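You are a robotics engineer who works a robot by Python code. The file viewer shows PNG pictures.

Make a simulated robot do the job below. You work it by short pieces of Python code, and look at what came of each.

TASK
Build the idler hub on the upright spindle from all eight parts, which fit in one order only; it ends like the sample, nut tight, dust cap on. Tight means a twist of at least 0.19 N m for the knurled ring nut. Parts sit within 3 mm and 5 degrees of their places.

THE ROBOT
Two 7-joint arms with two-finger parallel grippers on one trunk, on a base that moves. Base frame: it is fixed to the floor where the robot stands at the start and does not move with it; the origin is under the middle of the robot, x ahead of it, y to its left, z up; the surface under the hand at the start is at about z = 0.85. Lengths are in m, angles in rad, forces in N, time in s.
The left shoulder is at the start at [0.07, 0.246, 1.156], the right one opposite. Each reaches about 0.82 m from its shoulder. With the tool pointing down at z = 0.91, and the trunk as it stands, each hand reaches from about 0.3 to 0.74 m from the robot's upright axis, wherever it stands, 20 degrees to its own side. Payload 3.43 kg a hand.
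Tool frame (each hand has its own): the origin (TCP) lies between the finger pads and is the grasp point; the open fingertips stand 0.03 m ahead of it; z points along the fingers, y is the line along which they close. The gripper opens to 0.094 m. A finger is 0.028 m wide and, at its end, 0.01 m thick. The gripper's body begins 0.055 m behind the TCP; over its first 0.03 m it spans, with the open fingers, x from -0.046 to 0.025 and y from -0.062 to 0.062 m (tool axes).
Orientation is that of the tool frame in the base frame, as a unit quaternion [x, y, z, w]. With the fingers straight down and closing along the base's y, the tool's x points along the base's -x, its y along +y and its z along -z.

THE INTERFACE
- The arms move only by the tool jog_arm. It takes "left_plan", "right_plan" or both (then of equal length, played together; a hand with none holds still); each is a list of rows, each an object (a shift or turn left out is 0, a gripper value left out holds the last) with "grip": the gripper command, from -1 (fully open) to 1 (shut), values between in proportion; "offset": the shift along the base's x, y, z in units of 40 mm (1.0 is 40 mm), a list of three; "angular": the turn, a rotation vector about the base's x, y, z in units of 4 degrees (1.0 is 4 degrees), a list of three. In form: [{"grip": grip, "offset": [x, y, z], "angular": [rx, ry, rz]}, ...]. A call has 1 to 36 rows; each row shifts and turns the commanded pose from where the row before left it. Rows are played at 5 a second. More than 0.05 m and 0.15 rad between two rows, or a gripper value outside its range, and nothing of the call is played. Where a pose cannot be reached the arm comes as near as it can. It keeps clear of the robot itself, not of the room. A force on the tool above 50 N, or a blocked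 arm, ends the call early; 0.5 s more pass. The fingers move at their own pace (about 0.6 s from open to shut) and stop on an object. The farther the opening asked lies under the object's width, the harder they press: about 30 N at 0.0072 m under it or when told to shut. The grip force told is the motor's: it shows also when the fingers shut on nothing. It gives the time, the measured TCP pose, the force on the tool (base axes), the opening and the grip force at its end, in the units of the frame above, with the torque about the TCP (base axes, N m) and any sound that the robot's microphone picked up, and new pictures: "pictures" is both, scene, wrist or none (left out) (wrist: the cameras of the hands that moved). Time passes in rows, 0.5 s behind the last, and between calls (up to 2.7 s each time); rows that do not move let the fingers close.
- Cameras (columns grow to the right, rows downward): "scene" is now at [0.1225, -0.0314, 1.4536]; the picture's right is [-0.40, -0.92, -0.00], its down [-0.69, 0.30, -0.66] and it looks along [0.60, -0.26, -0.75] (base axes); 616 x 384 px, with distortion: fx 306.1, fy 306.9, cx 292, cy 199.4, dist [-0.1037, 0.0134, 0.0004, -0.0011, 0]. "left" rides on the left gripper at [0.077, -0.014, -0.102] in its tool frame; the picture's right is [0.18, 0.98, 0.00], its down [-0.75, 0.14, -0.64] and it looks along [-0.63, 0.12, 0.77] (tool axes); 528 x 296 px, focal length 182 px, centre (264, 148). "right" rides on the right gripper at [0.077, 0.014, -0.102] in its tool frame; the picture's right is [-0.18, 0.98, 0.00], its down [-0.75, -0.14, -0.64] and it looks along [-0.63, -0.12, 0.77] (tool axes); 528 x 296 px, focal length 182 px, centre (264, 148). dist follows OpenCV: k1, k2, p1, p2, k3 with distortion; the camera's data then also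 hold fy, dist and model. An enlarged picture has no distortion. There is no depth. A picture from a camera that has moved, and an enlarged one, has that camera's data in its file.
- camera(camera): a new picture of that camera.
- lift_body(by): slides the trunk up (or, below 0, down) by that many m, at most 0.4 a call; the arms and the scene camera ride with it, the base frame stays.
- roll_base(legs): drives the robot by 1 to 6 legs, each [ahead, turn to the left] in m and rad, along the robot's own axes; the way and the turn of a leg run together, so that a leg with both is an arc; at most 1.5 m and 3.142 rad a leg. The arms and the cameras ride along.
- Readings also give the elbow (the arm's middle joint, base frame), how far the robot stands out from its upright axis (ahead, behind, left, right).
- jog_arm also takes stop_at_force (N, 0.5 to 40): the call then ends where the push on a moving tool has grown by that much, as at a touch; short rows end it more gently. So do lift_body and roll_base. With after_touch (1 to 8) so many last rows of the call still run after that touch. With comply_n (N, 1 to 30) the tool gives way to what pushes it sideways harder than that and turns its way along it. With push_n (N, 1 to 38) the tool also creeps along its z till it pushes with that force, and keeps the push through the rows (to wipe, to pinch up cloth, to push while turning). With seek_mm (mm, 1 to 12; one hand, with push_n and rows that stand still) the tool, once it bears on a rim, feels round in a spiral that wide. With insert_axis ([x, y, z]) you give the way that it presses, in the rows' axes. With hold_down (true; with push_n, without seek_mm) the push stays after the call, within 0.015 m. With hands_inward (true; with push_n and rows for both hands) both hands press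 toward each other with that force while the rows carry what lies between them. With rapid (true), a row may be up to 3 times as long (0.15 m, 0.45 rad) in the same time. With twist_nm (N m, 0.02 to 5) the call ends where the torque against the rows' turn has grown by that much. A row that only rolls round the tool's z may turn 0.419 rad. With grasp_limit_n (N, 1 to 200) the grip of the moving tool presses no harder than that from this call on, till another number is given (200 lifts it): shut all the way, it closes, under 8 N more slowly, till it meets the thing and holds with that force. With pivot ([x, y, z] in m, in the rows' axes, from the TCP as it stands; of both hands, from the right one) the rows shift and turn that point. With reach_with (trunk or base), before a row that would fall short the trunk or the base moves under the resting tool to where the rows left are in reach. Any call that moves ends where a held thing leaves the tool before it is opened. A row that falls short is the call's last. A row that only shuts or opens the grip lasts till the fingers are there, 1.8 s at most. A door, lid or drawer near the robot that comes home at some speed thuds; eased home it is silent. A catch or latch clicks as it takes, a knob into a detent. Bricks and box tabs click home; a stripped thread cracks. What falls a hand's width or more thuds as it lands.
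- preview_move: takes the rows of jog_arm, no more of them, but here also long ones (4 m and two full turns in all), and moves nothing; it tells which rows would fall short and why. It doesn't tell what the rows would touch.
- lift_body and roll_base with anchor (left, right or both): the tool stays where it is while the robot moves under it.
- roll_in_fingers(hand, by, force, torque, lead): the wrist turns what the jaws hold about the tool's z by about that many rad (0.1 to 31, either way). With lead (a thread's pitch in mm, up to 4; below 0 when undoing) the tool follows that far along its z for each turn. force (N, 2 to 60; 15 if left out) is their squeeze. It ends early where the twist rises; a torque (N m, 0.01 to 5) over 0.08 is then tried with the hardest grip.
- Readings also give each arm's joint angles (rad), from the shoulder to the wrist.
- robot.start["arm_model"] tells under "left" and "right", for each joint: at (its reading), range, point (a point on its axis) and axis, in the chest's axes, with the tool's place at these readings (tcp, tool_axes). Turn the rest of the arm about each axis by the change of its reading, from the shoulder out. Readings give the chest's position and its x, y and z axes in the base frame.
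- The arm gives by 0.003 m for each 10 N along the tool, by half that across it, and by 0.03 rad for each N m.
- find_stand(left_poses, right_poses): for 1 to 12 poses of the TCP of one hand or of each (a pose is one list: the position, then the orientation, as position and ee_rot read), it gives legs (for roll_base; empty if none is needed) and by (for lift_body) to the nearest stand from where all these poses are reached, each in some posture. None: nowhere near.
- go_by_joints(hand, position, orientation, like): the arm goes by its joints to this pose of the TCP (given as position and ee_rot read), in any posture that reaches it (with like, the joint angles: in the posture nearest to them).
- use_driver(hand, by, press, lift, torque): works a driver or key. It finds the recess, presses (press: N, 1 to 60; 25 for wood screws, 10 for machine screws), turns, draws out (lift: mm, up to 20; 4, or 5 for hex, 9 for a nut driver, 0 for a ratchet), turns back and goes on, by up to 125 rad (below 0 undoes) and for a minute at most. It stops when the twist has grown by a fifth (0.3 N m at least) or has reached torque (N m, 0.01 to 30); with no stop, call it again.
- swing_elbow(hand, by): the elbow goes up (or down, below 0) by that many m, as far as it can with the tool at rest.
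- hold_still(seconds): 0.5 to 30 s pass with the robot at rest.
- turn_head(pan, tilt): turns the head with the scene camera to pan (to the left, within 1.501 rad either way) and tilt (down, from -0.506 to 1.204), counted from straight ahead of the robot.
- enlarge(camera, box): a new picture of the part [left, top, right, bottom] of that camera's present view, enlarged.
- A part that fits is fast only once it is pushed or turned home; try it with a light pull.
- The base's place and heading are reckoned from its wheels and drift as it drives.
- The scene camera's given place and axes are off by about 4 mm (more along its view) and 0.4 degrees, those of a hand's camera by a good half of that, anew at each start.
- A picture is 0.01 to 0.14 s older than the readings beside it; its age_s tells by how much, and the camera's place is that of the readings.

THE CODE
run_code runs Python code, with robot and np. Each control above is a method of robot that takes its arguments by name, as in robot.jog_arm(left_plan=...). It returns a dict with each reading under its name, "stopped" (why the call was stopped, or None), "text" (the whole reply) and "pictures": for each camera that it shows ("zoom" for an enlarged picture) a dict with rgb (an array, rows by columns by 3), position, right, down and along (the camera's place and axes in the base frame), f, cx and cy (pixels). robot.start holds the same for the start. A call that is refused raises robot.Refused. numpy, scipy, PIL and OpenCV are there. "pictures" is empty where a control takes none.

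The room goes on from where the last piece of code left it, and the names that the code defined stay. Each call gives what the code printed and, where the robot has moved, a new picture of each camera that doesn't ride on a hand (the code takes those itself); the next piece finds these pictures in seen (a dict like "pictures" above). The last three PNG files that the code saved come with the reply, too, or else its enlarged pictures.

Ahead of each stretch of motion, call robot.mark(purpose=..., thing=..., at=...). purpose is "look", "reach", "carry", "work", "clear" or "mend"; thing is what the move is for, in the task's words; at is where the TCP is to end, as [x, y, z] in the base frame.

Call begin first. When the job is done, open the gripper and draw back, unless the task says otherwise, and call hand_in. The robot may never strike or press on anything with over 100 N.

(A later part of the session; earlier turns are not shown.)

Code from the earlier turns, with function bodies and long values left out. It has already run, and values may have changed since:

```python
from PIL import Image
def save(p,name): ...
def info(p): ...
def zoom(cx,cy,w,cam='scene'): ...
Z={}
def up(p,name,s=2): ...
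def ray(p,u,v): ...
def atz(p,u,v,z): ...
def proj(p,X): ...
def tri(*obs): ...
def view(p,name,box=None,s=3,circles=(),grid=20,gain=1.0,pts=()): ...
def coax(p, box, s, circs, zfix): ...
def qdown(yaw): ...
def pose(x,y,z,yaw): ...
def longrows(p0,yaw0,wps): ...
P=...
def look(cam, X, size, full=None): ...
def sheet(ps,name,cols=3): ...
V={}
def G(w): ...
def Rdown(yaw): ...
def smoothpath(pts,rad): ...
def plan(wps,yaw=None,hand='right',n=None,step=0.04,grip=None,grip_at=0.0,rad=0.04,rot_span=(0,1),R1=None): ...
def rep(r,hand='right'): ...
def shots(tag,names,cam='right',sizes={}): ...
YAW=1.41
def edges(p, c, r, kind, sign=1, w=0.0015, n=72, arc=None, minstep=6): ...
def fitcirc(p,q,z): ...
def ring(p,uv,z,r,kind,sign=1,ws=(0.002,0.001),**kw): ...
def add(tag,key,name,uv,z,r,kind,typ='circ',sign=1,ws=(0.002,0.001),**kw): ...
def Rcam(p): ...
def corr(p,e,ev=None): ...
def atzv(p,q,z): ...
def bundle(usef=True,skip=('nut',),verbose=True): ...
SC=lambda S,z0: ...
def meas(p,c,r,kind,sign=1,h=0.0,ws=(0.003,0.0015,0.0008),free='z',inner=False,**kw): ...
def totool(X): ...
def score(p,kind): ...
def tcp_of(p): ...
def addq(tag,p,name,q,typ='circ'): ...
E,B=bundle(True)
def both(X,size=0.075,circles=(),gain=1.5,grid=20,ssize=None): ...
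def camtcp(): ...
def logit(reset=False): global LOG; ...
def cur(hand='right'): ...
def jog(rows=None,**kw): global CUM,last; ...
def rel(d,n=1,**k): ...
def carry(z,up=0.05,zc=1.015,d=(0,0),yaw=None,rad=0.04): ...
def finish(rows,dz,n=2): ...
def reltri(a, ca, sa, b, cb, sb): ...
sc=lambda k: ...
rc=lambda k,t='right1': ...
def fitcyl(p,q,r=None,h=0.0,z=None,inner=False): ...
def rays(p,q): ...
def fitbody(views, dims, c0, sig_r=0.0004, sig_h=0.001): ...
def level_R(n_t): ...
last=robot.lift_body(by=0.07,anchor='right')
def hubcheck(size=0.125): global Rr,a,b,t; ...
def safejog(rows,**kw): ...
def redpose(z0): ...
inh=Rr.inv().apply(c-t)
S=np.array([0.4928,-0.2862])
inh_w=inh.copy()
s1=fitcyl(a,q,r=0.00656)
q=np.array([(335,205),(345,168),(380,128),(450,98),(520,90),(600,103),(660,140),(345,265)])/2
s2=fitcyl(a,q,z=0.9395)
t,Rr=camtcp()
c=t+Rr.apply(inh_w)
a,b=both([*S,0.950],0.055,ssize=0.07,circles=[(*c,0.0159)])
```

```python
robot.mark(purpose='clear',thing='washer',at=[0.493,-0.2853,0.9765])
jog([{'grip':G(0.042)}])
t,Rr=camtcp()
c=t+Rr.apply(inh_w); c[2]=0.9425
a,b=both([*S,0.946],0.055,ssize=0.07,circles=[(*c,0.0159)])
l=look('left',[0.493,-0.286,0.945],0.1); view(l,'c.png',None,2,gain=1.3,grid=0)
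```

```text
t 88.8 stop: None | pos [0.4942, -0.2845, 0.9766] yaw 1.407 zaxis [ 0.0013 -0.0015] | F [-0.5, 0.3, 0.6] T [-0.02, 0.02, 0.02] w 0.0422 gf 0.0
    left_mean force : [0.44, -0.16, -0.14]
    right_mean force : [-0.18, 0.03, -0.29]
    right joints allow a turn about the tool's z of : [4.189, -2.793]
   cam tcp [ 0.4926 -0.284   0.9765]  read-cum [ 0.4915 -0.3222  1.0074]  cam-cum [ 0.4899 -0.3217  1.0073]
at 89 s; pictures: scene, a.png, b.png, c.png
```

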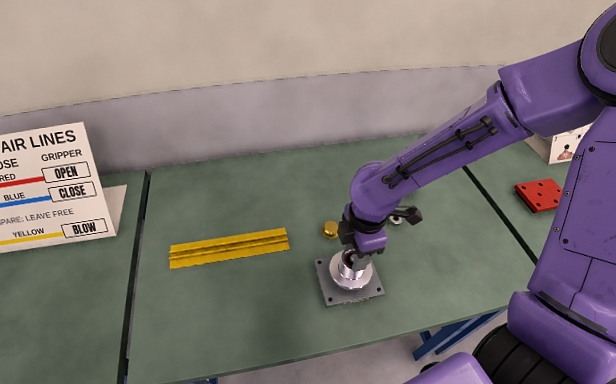

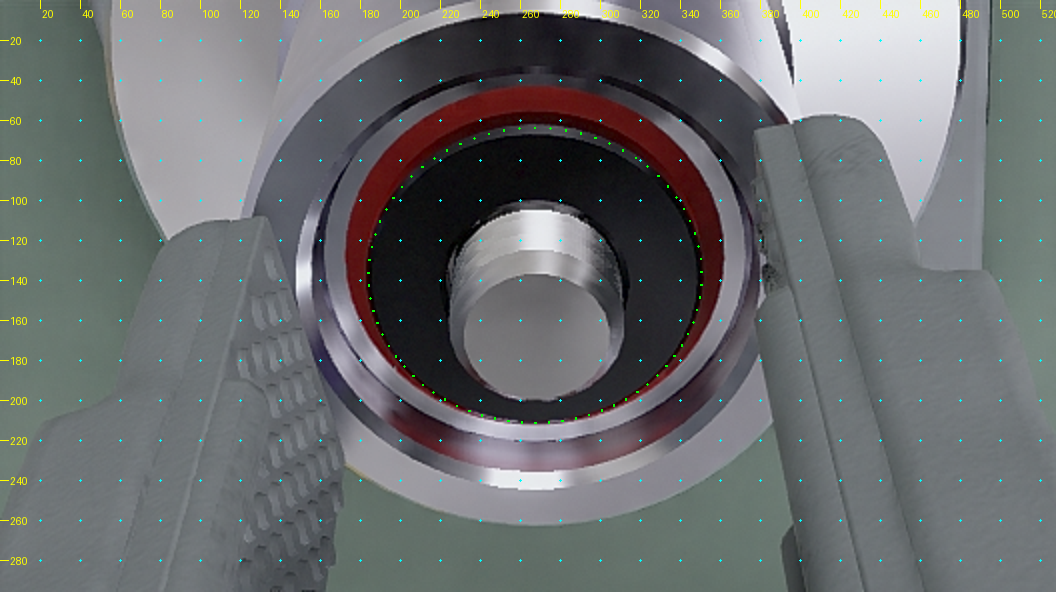

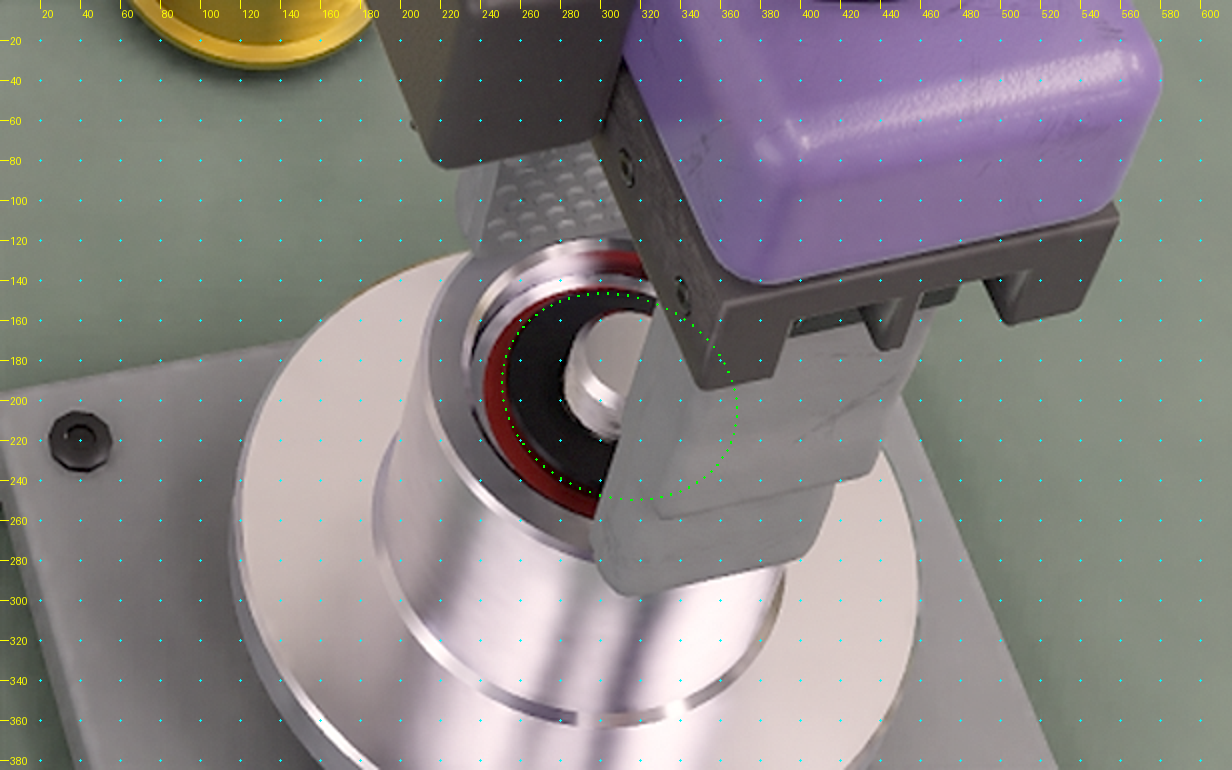

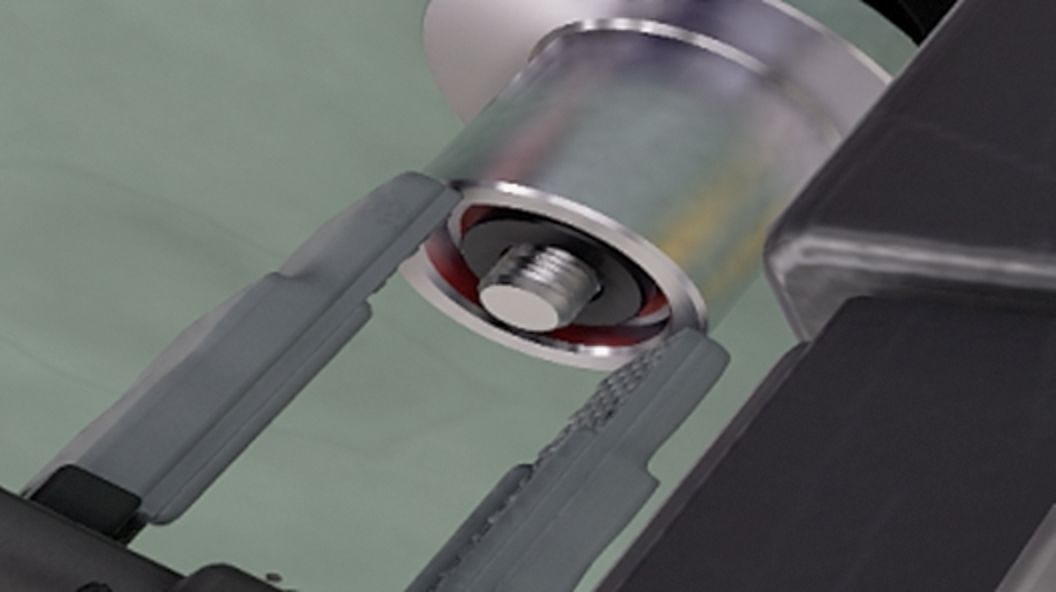

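```python
p,_=cur(); P['nut']=np.array([0.5893,-0.4900,0.865]); T=P['nut']+[0,0,0.054]
robot.mark(purpose='reach',thing='knurled ring nut',at=[float(T[0]),float(T[1]),0.8875])
safejog(plan([[p[0],p[1],1.015],[T[0]-0.015,T[1]+0.03,0.985],[T[0],T[1],0.955],T],YAW,rad=0.03,grip=G(0.052),grip_at=0.2))
print(last['right_joint angles'],last['right_elbow'])
a,b=both(P['nut']-[0,0,0.004],0.06)
t,Rr=camtcp()
```

```text
t 91.3 stop: None | pos [0.5895, -0.4914, 0.9196] yaw 1.415 zaxis [0.0015 0.0013] | F [1.1, -0.3, 0.0] T [-0.01, 0.0, 0.01] w 0.0523 gf 0.0
    right joints allow a turn about the tool's z of : [5.236, -2.094]
   cam tcp [ 0.5902 -0.4929  0.9185]  read-cum [ 0.4909 -0.3237  1.0079]  cam-cum [ 0.4915 -0.3252  1.0068]
[2.327, 0.895, 0.038, 1.557, -0.661, -0.925, -1.154] [0.3376, -0.4704, 1.3299]
at 91 s; pictures: scene, a.png, b.png
```

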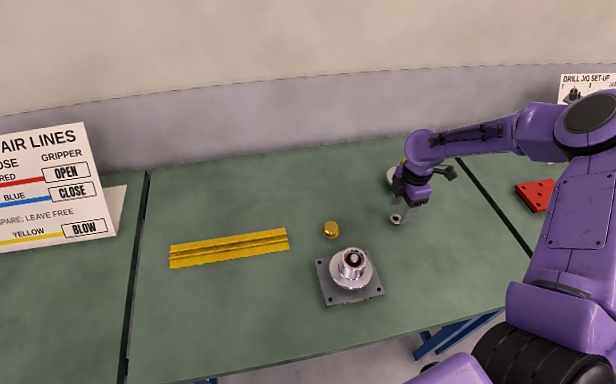

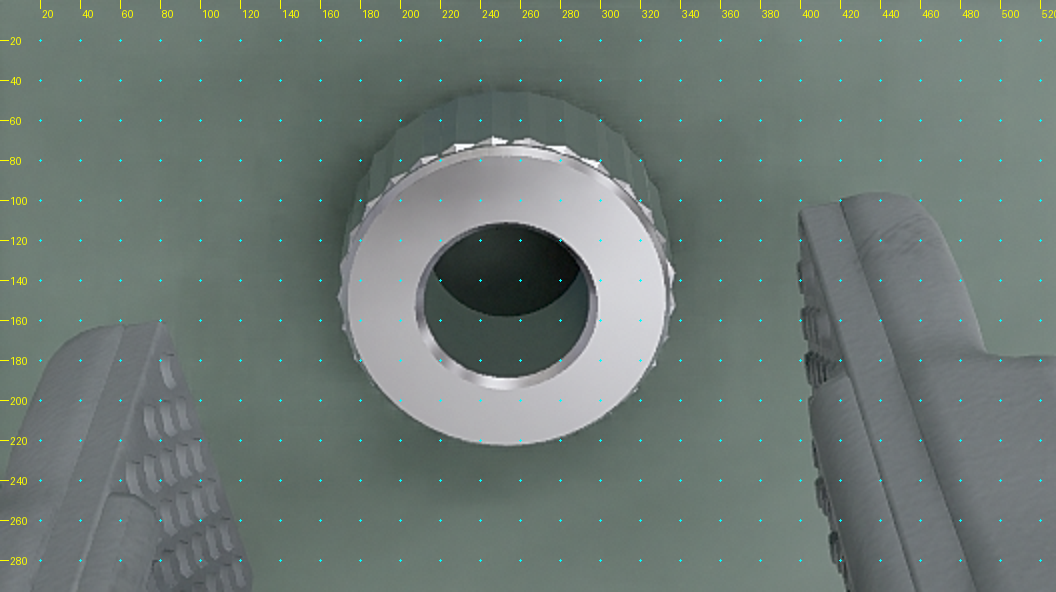

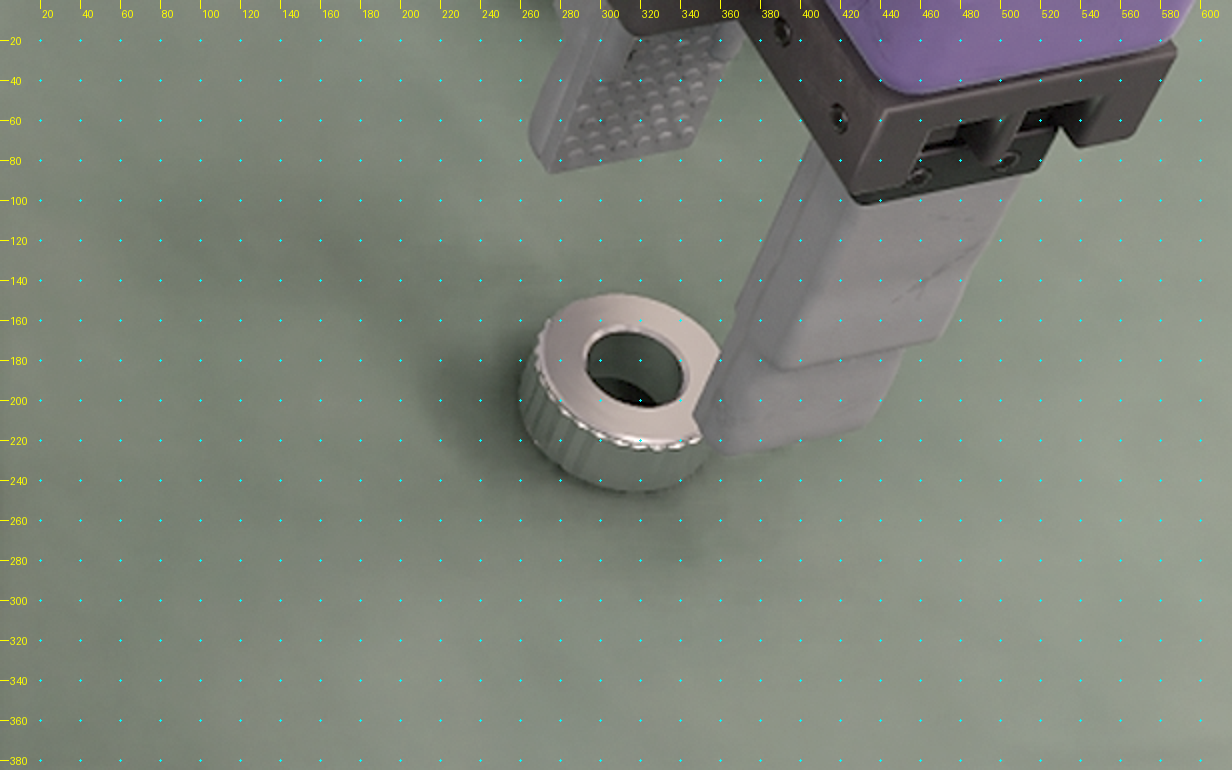

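```python
for zf in [0.8645,0.866]:
  x=coax(a,(0,0),2,{'top':[(348,300),(372,222),(435,170),(506,156),(580,172),(640,222),(666,300),(645,372),(585,428),(506,446),(425,426),(368,372)],
  'bore':[(424,302),(450,357),(506,378),(565,355),(589,300)],
  'borebot':[(436,272),(465,304),(507,317),(550,303),(579,270)],
  'bot':[(400,128),(450,99),(510,90),(565,100),(620,132)]},zf)
  print(np.r_[x[:2],zf]-t)
cn=np.r_[x[:2],0.866]
print(tri((a,*proj(a,cn)[0]),(b,317.5,183)))
print(proj(b,t+Rr.apply([-0.014,-0.0266,0.03])),(275,87),proj(b,t+Rr.apply([0.014,-0.0266,0.03])),(346,73),proj(b,cn),(317.5,183))
```

```text
axis [ 0.5906 -0.4904] rms 0.05
   top dia 31.9 z 0.8645
   bore dia 16.6 z 0.8635
   borebot dia 16.4 z 0.8503
   bot dia 34.5 z 0.8513
[ 0.00045576  0.00249788 -0.05403674]
axis [ 0.5904 -0.4911] rms 0.05
   top dia 31.6 z 0.8660
   bore dia 16.5 z 0.8650
   borebot dia 16.2 z 0.8519
   bot dia 34.2 z 0.8530
[ 0.00019417  0.0017634  -0.05253674]
(array([ 0.5901, -0.4901,  0.8633]), [0.7, 0.7])
[[269.43577348  83.46559914]] (275, 87) [[342.35634553  68.81711383]] (346, 73) [[320.01049696 175.26380075]] (317.5, 183)
at 91 s; pictures: none, as the robot has not moved
```

```python
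p,_=cur()
safejog(plan([p+[0.0011,0.003,-0.012],p+[0.0011,0.003,-0.0326]],None,step=0.02,rad=0.008,grip=G(0.046))+[{},{'grip':1}],grasp_limit_n=25)
t,Rr=camtcp()
a,b=both(t+Rr.apply([0,0,0.027]),0.06)
c,r,m=meas(a,t+Rr.apply([0,0.0005,0.0222]),0.016,'bright',ws=(0.0015,0.0008)); inh=Rr.inv().apply(c-t); print(c,m,'in hand',inh)
import glob,os
fl=sorted(glob.glob('*_zoom.png')); print(len(fl),fl[-3:],os.listdir('.')[:10])
im=Image.open(fl[-1]); print(im.info)
```

```text
t 93.0 stop: None | pos [0.5902, -0.4887, 0.886] yaw 1.415 zaxis [0. 0.] | F [-0.3, -0.3, 0.1] T [0.01, -0.02, -0.01] w 0.0317 gf 22.9
    left_mean force : [0.04, -0.19, 0.11]
    right_mean force : [0.4, -0.02, -0.15]
    right joints allow a turn about the tool's z of : [5.236, -2.094]
   cam tcp [ 0.5912 -0.4886  0.8877]  read-cum [ 0.4905 -0.324   1.0069]  cam-cum [ 0.4915 -0.324   1.0086]
[ 0.59038758 -0.4908921   0.86781786] 0.07522271588374588 in hand [0.00239694 0.00049192 0.01987256]
0 [] ['now.json', '.link', 'right3.png', '.new', 'right4g.png', 'a.png', 'right5.png', '.mark', 'c.png', '.shown']
Traceback (most recent call last):
  File "code79", line 9, in <module>
    im=Image.open(fl[-1]); print(im.info)
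                  ~~^^^^
IndexError: list index out of range
at 93 s; pictures: scene, a.png, b.png
```

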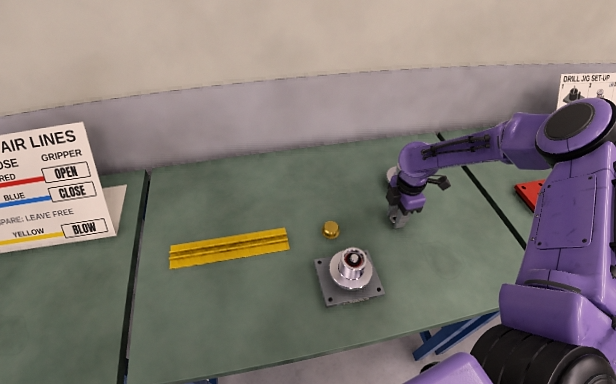

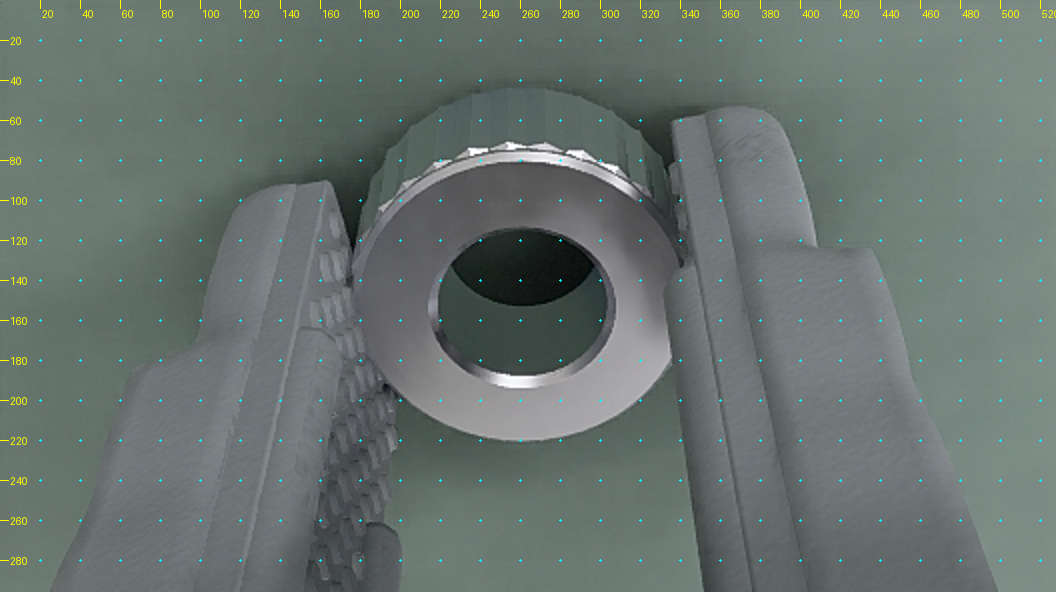

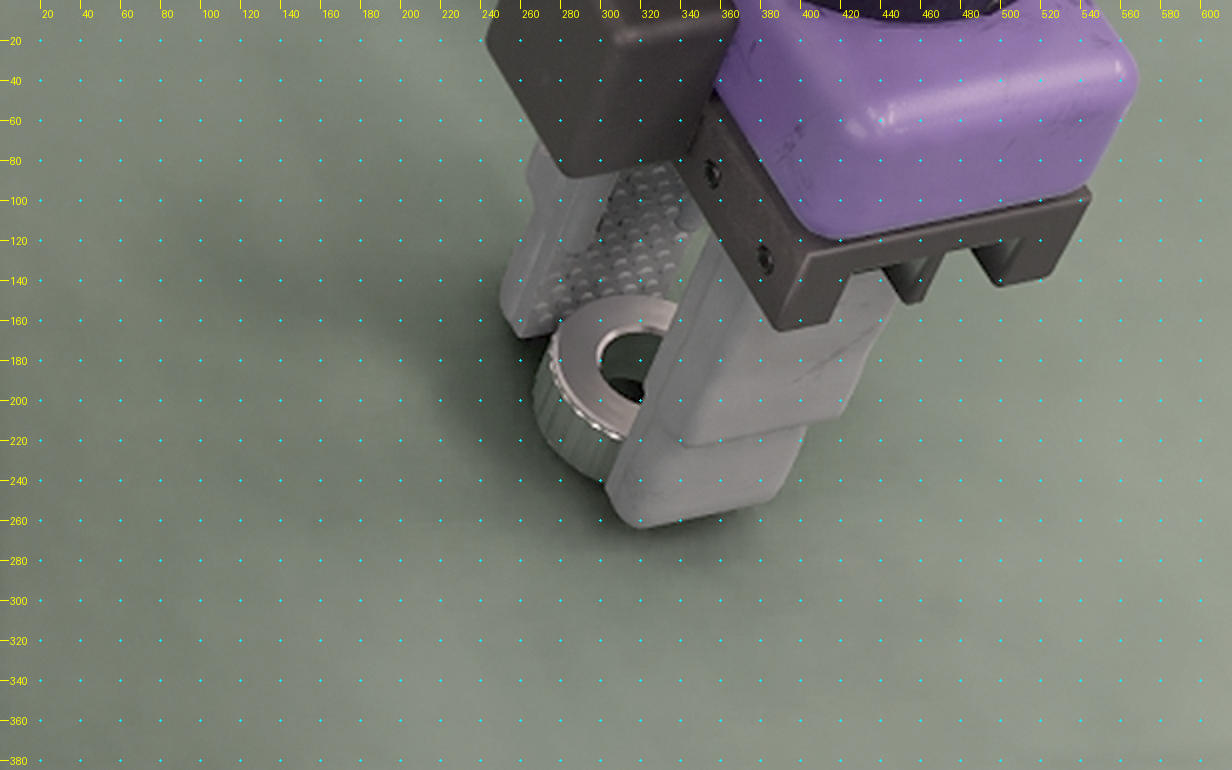

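```python
q=np.array([(361,300),(385,228),(450,176),(522,161),(595,176),(655,222),(660,375),(600,424),(522,441),(445,424),(383,372)])/2
for kw in [dict(r=0.016),dict(r=0.0158),dict(z=t[2]-0.0225)]:
    c1=fitcyl(a,q,**kw); print(c1[1:],Rr.inv().apply(c1[0]-t))
l=corr(look('left',[0.493,-0.286,0.948],0.03),E['left'])
u0,v0=proj(l,[0.493,-0.286,0.948])[0]
view(l,'a.png',(int(u0-70),int(v0-60),int(u0+70),int(v0+60)),7,gain=1.0,grid=0)
print(proj(l,[[0.493,-0.278,0.943],[0.493,-0.278,0.953]]))
p_=V['right1']['spindle']
view(Z['spindle'],'b.png',(270,30,380,135),8,grid=0); print(proj(corr(Z['spindle'],E['scene']),[[0.486,-0.281,0.943],[0.486,-0.281,0.953]]))
```

```text
(0.016, 0.04382704991563592) [0.00100049 0.0003516  0.02171394]
(0.0158, 0.04331295058336622) [0.00194981 0.00053073 0.02015893]
(np.float64(0.01610091828817895), 0.0440808968690809) [0.00052148 0.00026121 0.02249858]
[[285.30275996 127.97592339]
 [267.47359743 147.48844304]]
[[320.69018499 102.80835646]
 [324.83888082  77.195363  ]]
at 93 s; pictures: a.png, b.png
```

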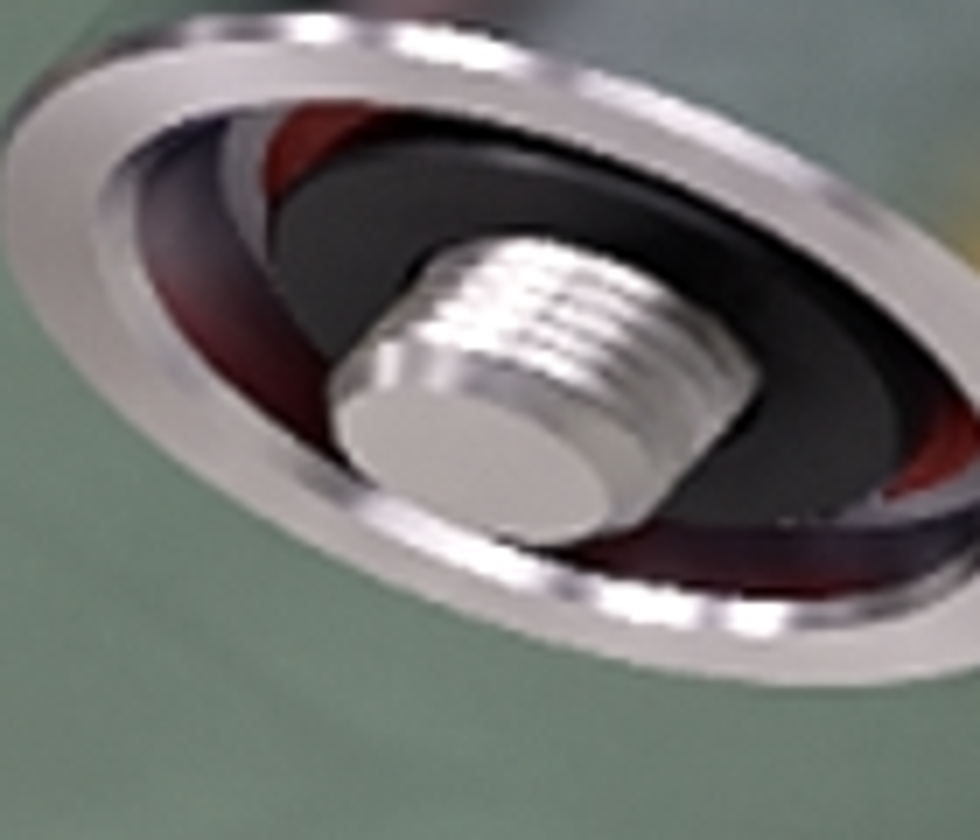

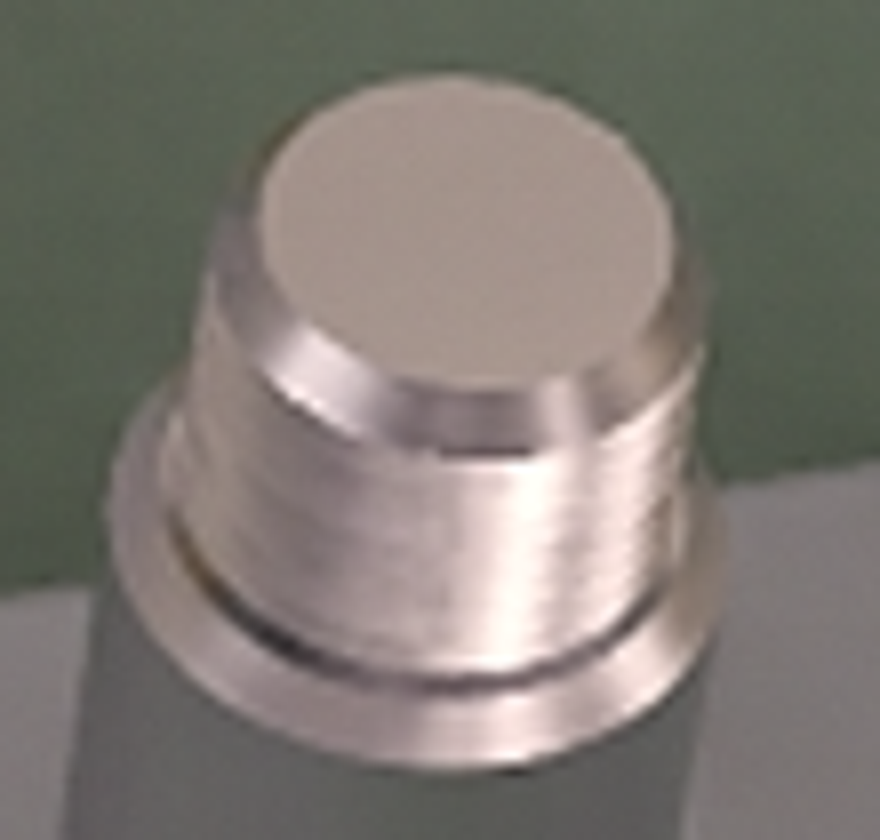

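```python
S=np.array([0.4930,-0.2858]); inh_n=np.array([0.0008,0.0003,0.022])
robot.mark(purpose='carry',thing='knurled ring nut',at=[float(S[0]),float(S[1]),0.988])
safejog(finish(carry(1.002,up=0.07,zc=1.024,d=(0,0.0007)),0.010))
print(last['right_joint angles'],last['right_elbow'])
t,Rr=camtcp()
c=t+Rr.apply(inh_n)
a,b=both([*S,0.955],0.075,ssize=0.07,circles=[(*c,0.01605)])
l=look('left',[0.493,-0.286,0.955],0.1); view(l,'c.png',None,2,gain=1.3,grid=0)
```

```text
t 95.7 stop: None | pos [0.4933, -0.2835, 0.9927] yaw 1.415 zaxis [0. 0.] | F [0.1, 0.0, -1.2] T [0.01, 0.01, -0.01] w 0.0317 gf 22.6
    right joints allow a turn about the tool's z of : [4.189, -2.967]
   cam tcp [ 0.4928 -0.2838  0.9917]  read-cum [ 0.4912 -0.3219  1.0082]  cam-cum [ 0.4907 -0.3222  1.0072]
[2.726, 0.511, 0.03, 2.293, -0.749, -0.705, -0.592] [0.3129, -0.3879, 1.4459]
at 96 s; pictures: scene, a.png, b.png, c.png
```

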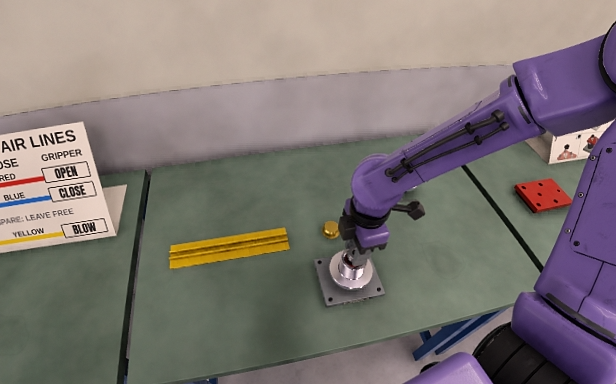

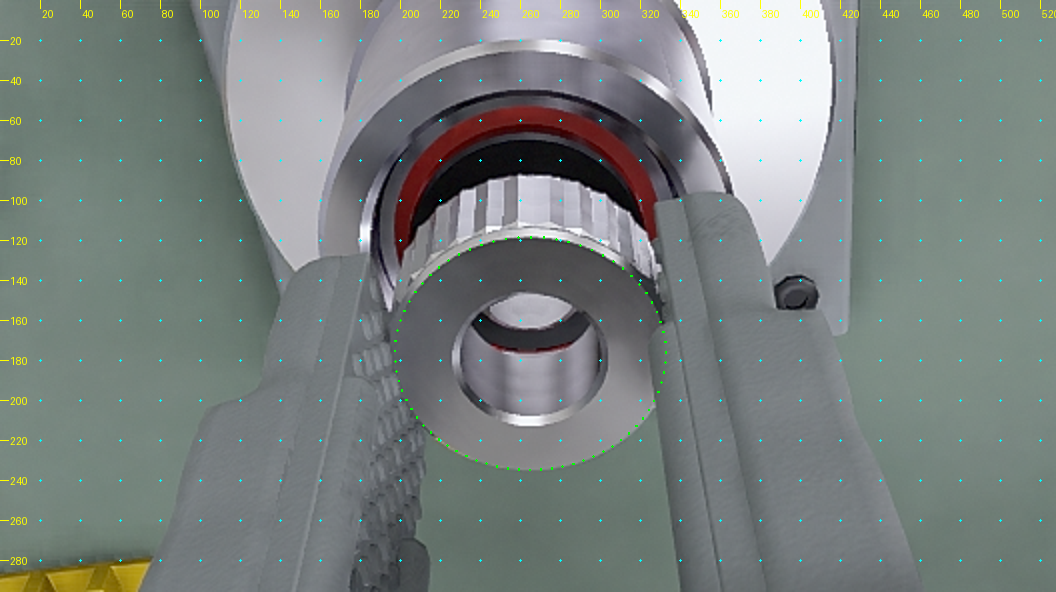

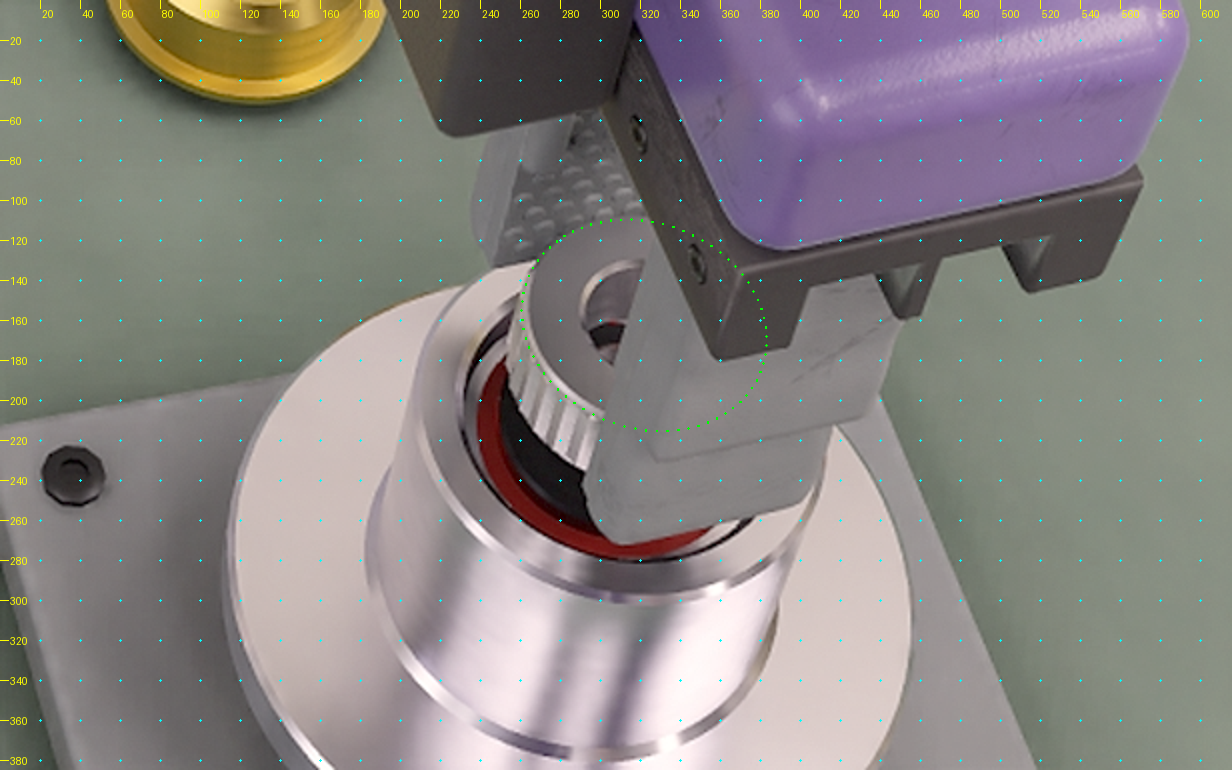

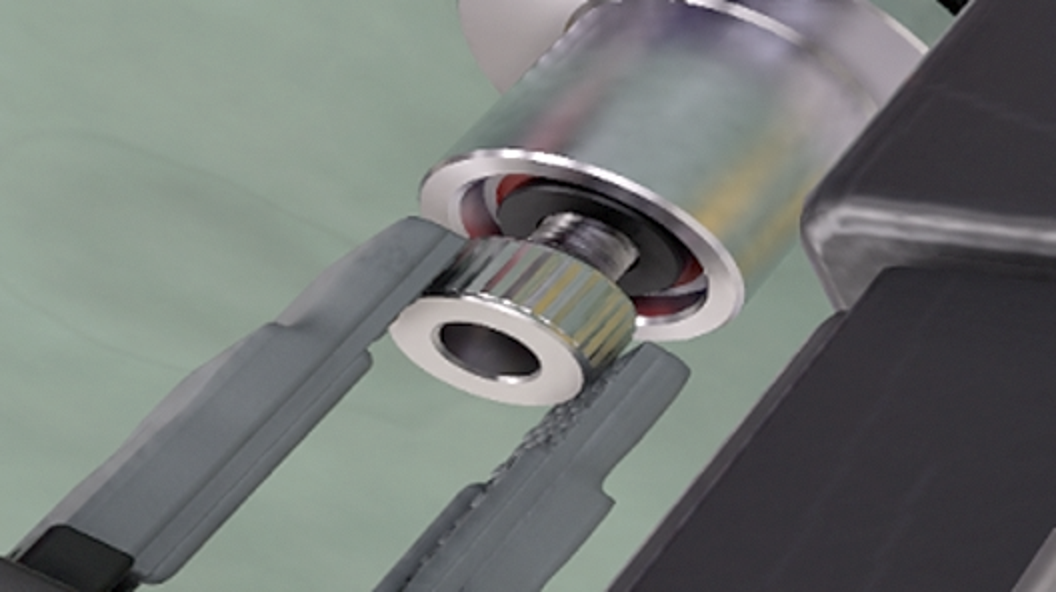

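```python
lc=corr(l,E['left']); z=c[2]
def reltri_n(obs):
    A=[];y=[]
    for p,cc,s in obs:
        d=s-p['position']; d=d/np.linalg.norm(d); M=np.eye(3)-np.outer(d,d)
        A.append(M);y.append(M@(s-cc))
    x,res,*_=np.linalg.lstsq(np.vstack(A),np.concatenate(y),rcond=None); return np.round(x*1000,2),np.round(np.sqrt(res)*1000,2)
F=lambda p,pts:fitcyl(p,np.array(pts)/2,z=z)
ha=F(a,[(318,225),(335,150),(385,88),(455,49),(527,38),(600,50),(670,90),(718,150),(733,190)])
hb=F(b,[(412,395),(425,330),(460,287),(432,470),(495,550),(575,593),(650,605),(735,587),(795,535),(826,460)])
nb=F(b,[(526,305),(540,262),(580,228),(635,218),(540,358),(570,395),(600,413)])
hl=F(lc,[(418,195),(440,163),(505,149),(600,165),(690,215),(740,275),(742,310),(715,337),(665,342)])
nl=F(lc,[(390,328),(405,305),(455,297),(520,314),(570,350),(583,382),(565,402),(520,405),(455,388),(408,358)])
print(ha,hb,nb,hl,nl,sep='\n')
O=[(a,c,ha[0]),(b,nb[0],hb[0]),(lc,nl[0],hl[0])]
print(reltri_n(O),reltri_n(O[:2]),reltri_n([O[0],O[2]]))
```

```text
(array([ 0.48789591, -0.29799734,  0.96967294]), np.float64(0.02325659534400538), 0.03218881757242539)
(array([ 0.48159885, -0.27419238,  0.96967294]), np.float64(0.026819234103276038), 0.16786494545612157)
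(array([ 0.49246845, -0.28513712,  0.96967294]), np.float64(0.01600374937133691), 0.036408365227360434)
(array([ 0.49430362, -0.23899884,  0.96967294]), np.float64(0.026153424614252116), 0.08567368482563509)
(array([ 0.49332305, -0.28496974,  0.96967294]), np.float64(0.016169969808289705), 0.15372359166933303)
(array([  0.43,  -0.77, -26.49]), array([0.35])) (array([  0.37,  -0.78, -26.36]), array([0.33])) (array([  0.34,  -0.78, -26.56]), array([0.22]))
at 96 s; pictures: none, as the robot has not moved
```

```python
safejog(rel([0.0004,-0.0008,-0.001],1)+rel([0,0,-0.010],5),stop_at_force=4)
t,Rr=camtcp()
c=t+Rr.apply(inh_n)
a,b=both([*S,0.955],0.075,ssize=0.07,circles=[(*c,0.01605)])
l=look('left',[0.493,-0.286,0.955],0.1); view(l,'c.png',None,2,gain=1.3,grid=0)
```

```text
t 97.3 stop: stopped in row 6 (right hand): the force on the tool changed by as much as was asked; the commanded pose now lies on the row's line, as far along as the tool got | pos [0.4942, -0.2841, 0.9857] yaw 1.414 zaxis [0. 0.] | F [-0.3, -0.2, -0.8] T [-0.01, 0.03, -0.03] w 0.0317 gf 23.1
    right joints allow a turn about the tool's z of : [4.189, -2.967]
    stopped in row 6 (right hand) : the force on the tool changed by as much as was asked; the commanded pose now lies on the row's line, as far along as the tool got
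   cam tcp [ 0.4924 -0.2858  0.9867]  read-cum [ 0.4917 -0.3217  1.0122]  cam-cum [ 0.4899 -0.3234  1.0132]
at 97 s; pictures: scene, a.png, b.png, c.png
```

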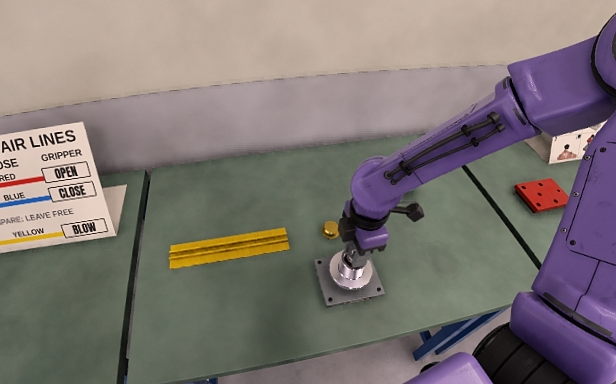

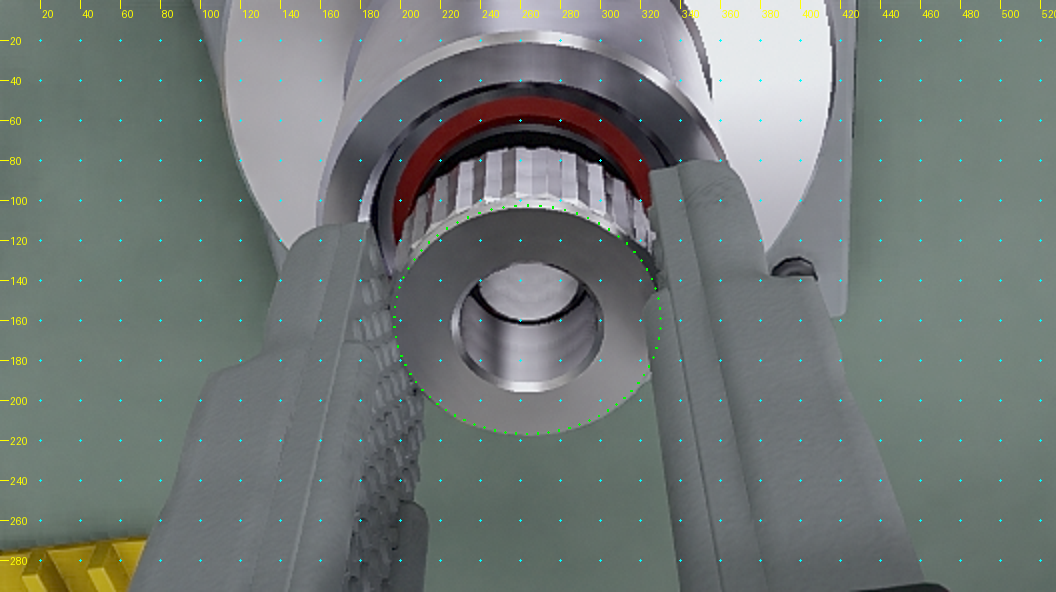

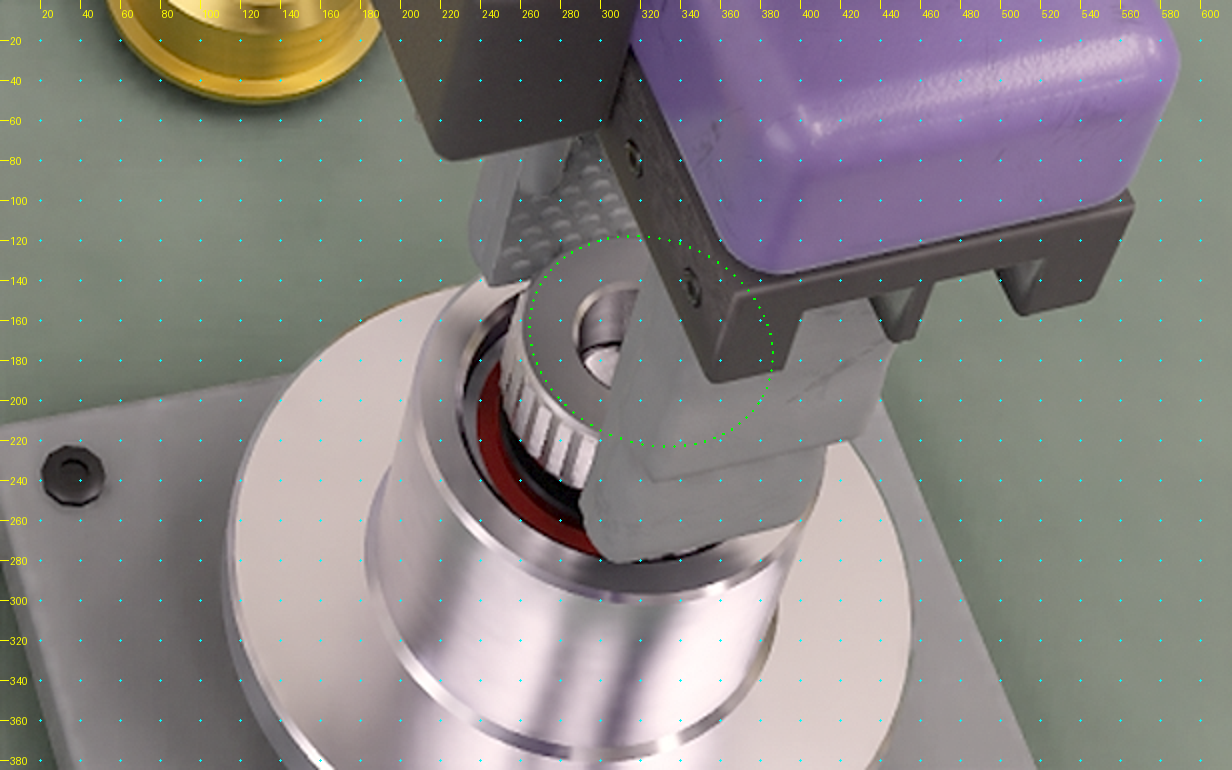

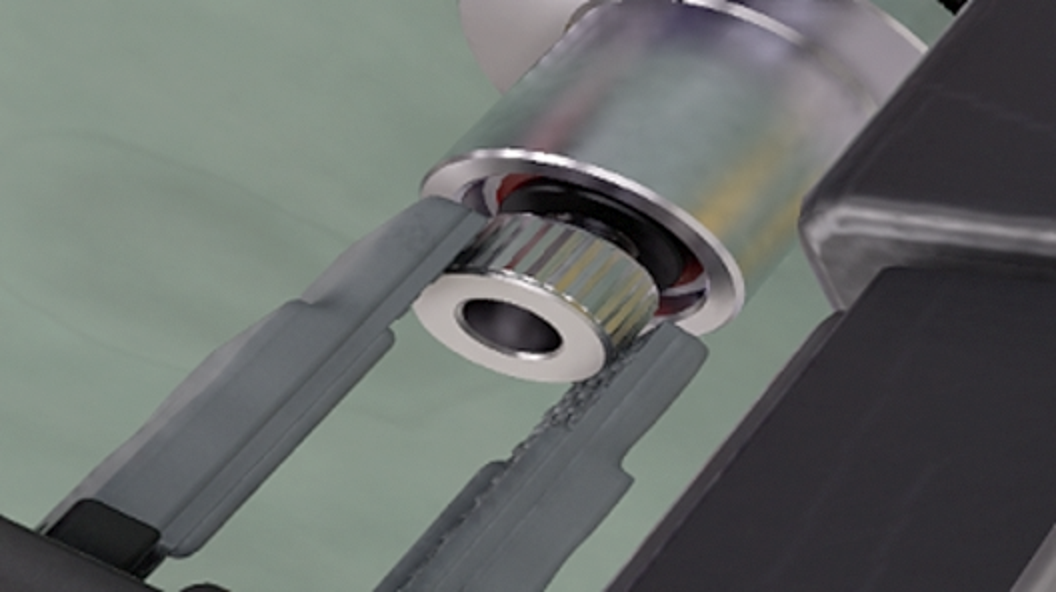

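```python
def turnrows(ang,n): return [{'angular':[0,0,float(-np.degrees(ang/n)/4)]} for _ in range(n)]
robot.mark(purpose='work',thing='knurled ring nut',at=[0.493,-0.2858,0.979])
a0,l0=a,l
rows=turnrows(3.0,10)
print(robot.preview_move(right_plan=rows)['text'])
try:
    jog(rows,push_n=4,twist_nm=0.15,pivot=[-0.0001,-0.0006,0])
except robot.Refused as ex: print('refused',ex)
print(last['right_joint angles'],last['right_elbow'])
t,Rr=camtcp()
c=t+Rr.apply(inh_n)
a,b=both([*S,0.955],0.075,ssize=0.07,circles=[(*c,0.01605)])
l=look('left',[0.493,-0.286,0.955],0.1); view(l,'c.png',None,2,gain=1.3,grid=0)
```

```text
every row is in reach
t 99.9 stop: None | pos [0.4933, -0.2855, 0.9844] yaw -1.596 zaxis [ 0.0028 -0.0029] | F [1.2, 3.9, 2.7] T [0.17, -0.02, 0.05] w 0.0317 gf 22.7
    right joints allow a turn about the tool's z of : [1.047, -5.934]
   cam tcp [ 0.4933 -0.2858  0.9851]  read-cum [ 0.4908 -0.3231  1.0109]  cam-cum [ 0.4908 -0.3235  1.0116]
[2.663, -0.108, -0.161, 2.29, 0.543, -0.489, 1.237] [0.3441, -0.2185, 1.47]
at 100 s; pictures: scene, a.png, b.png, c.png
```

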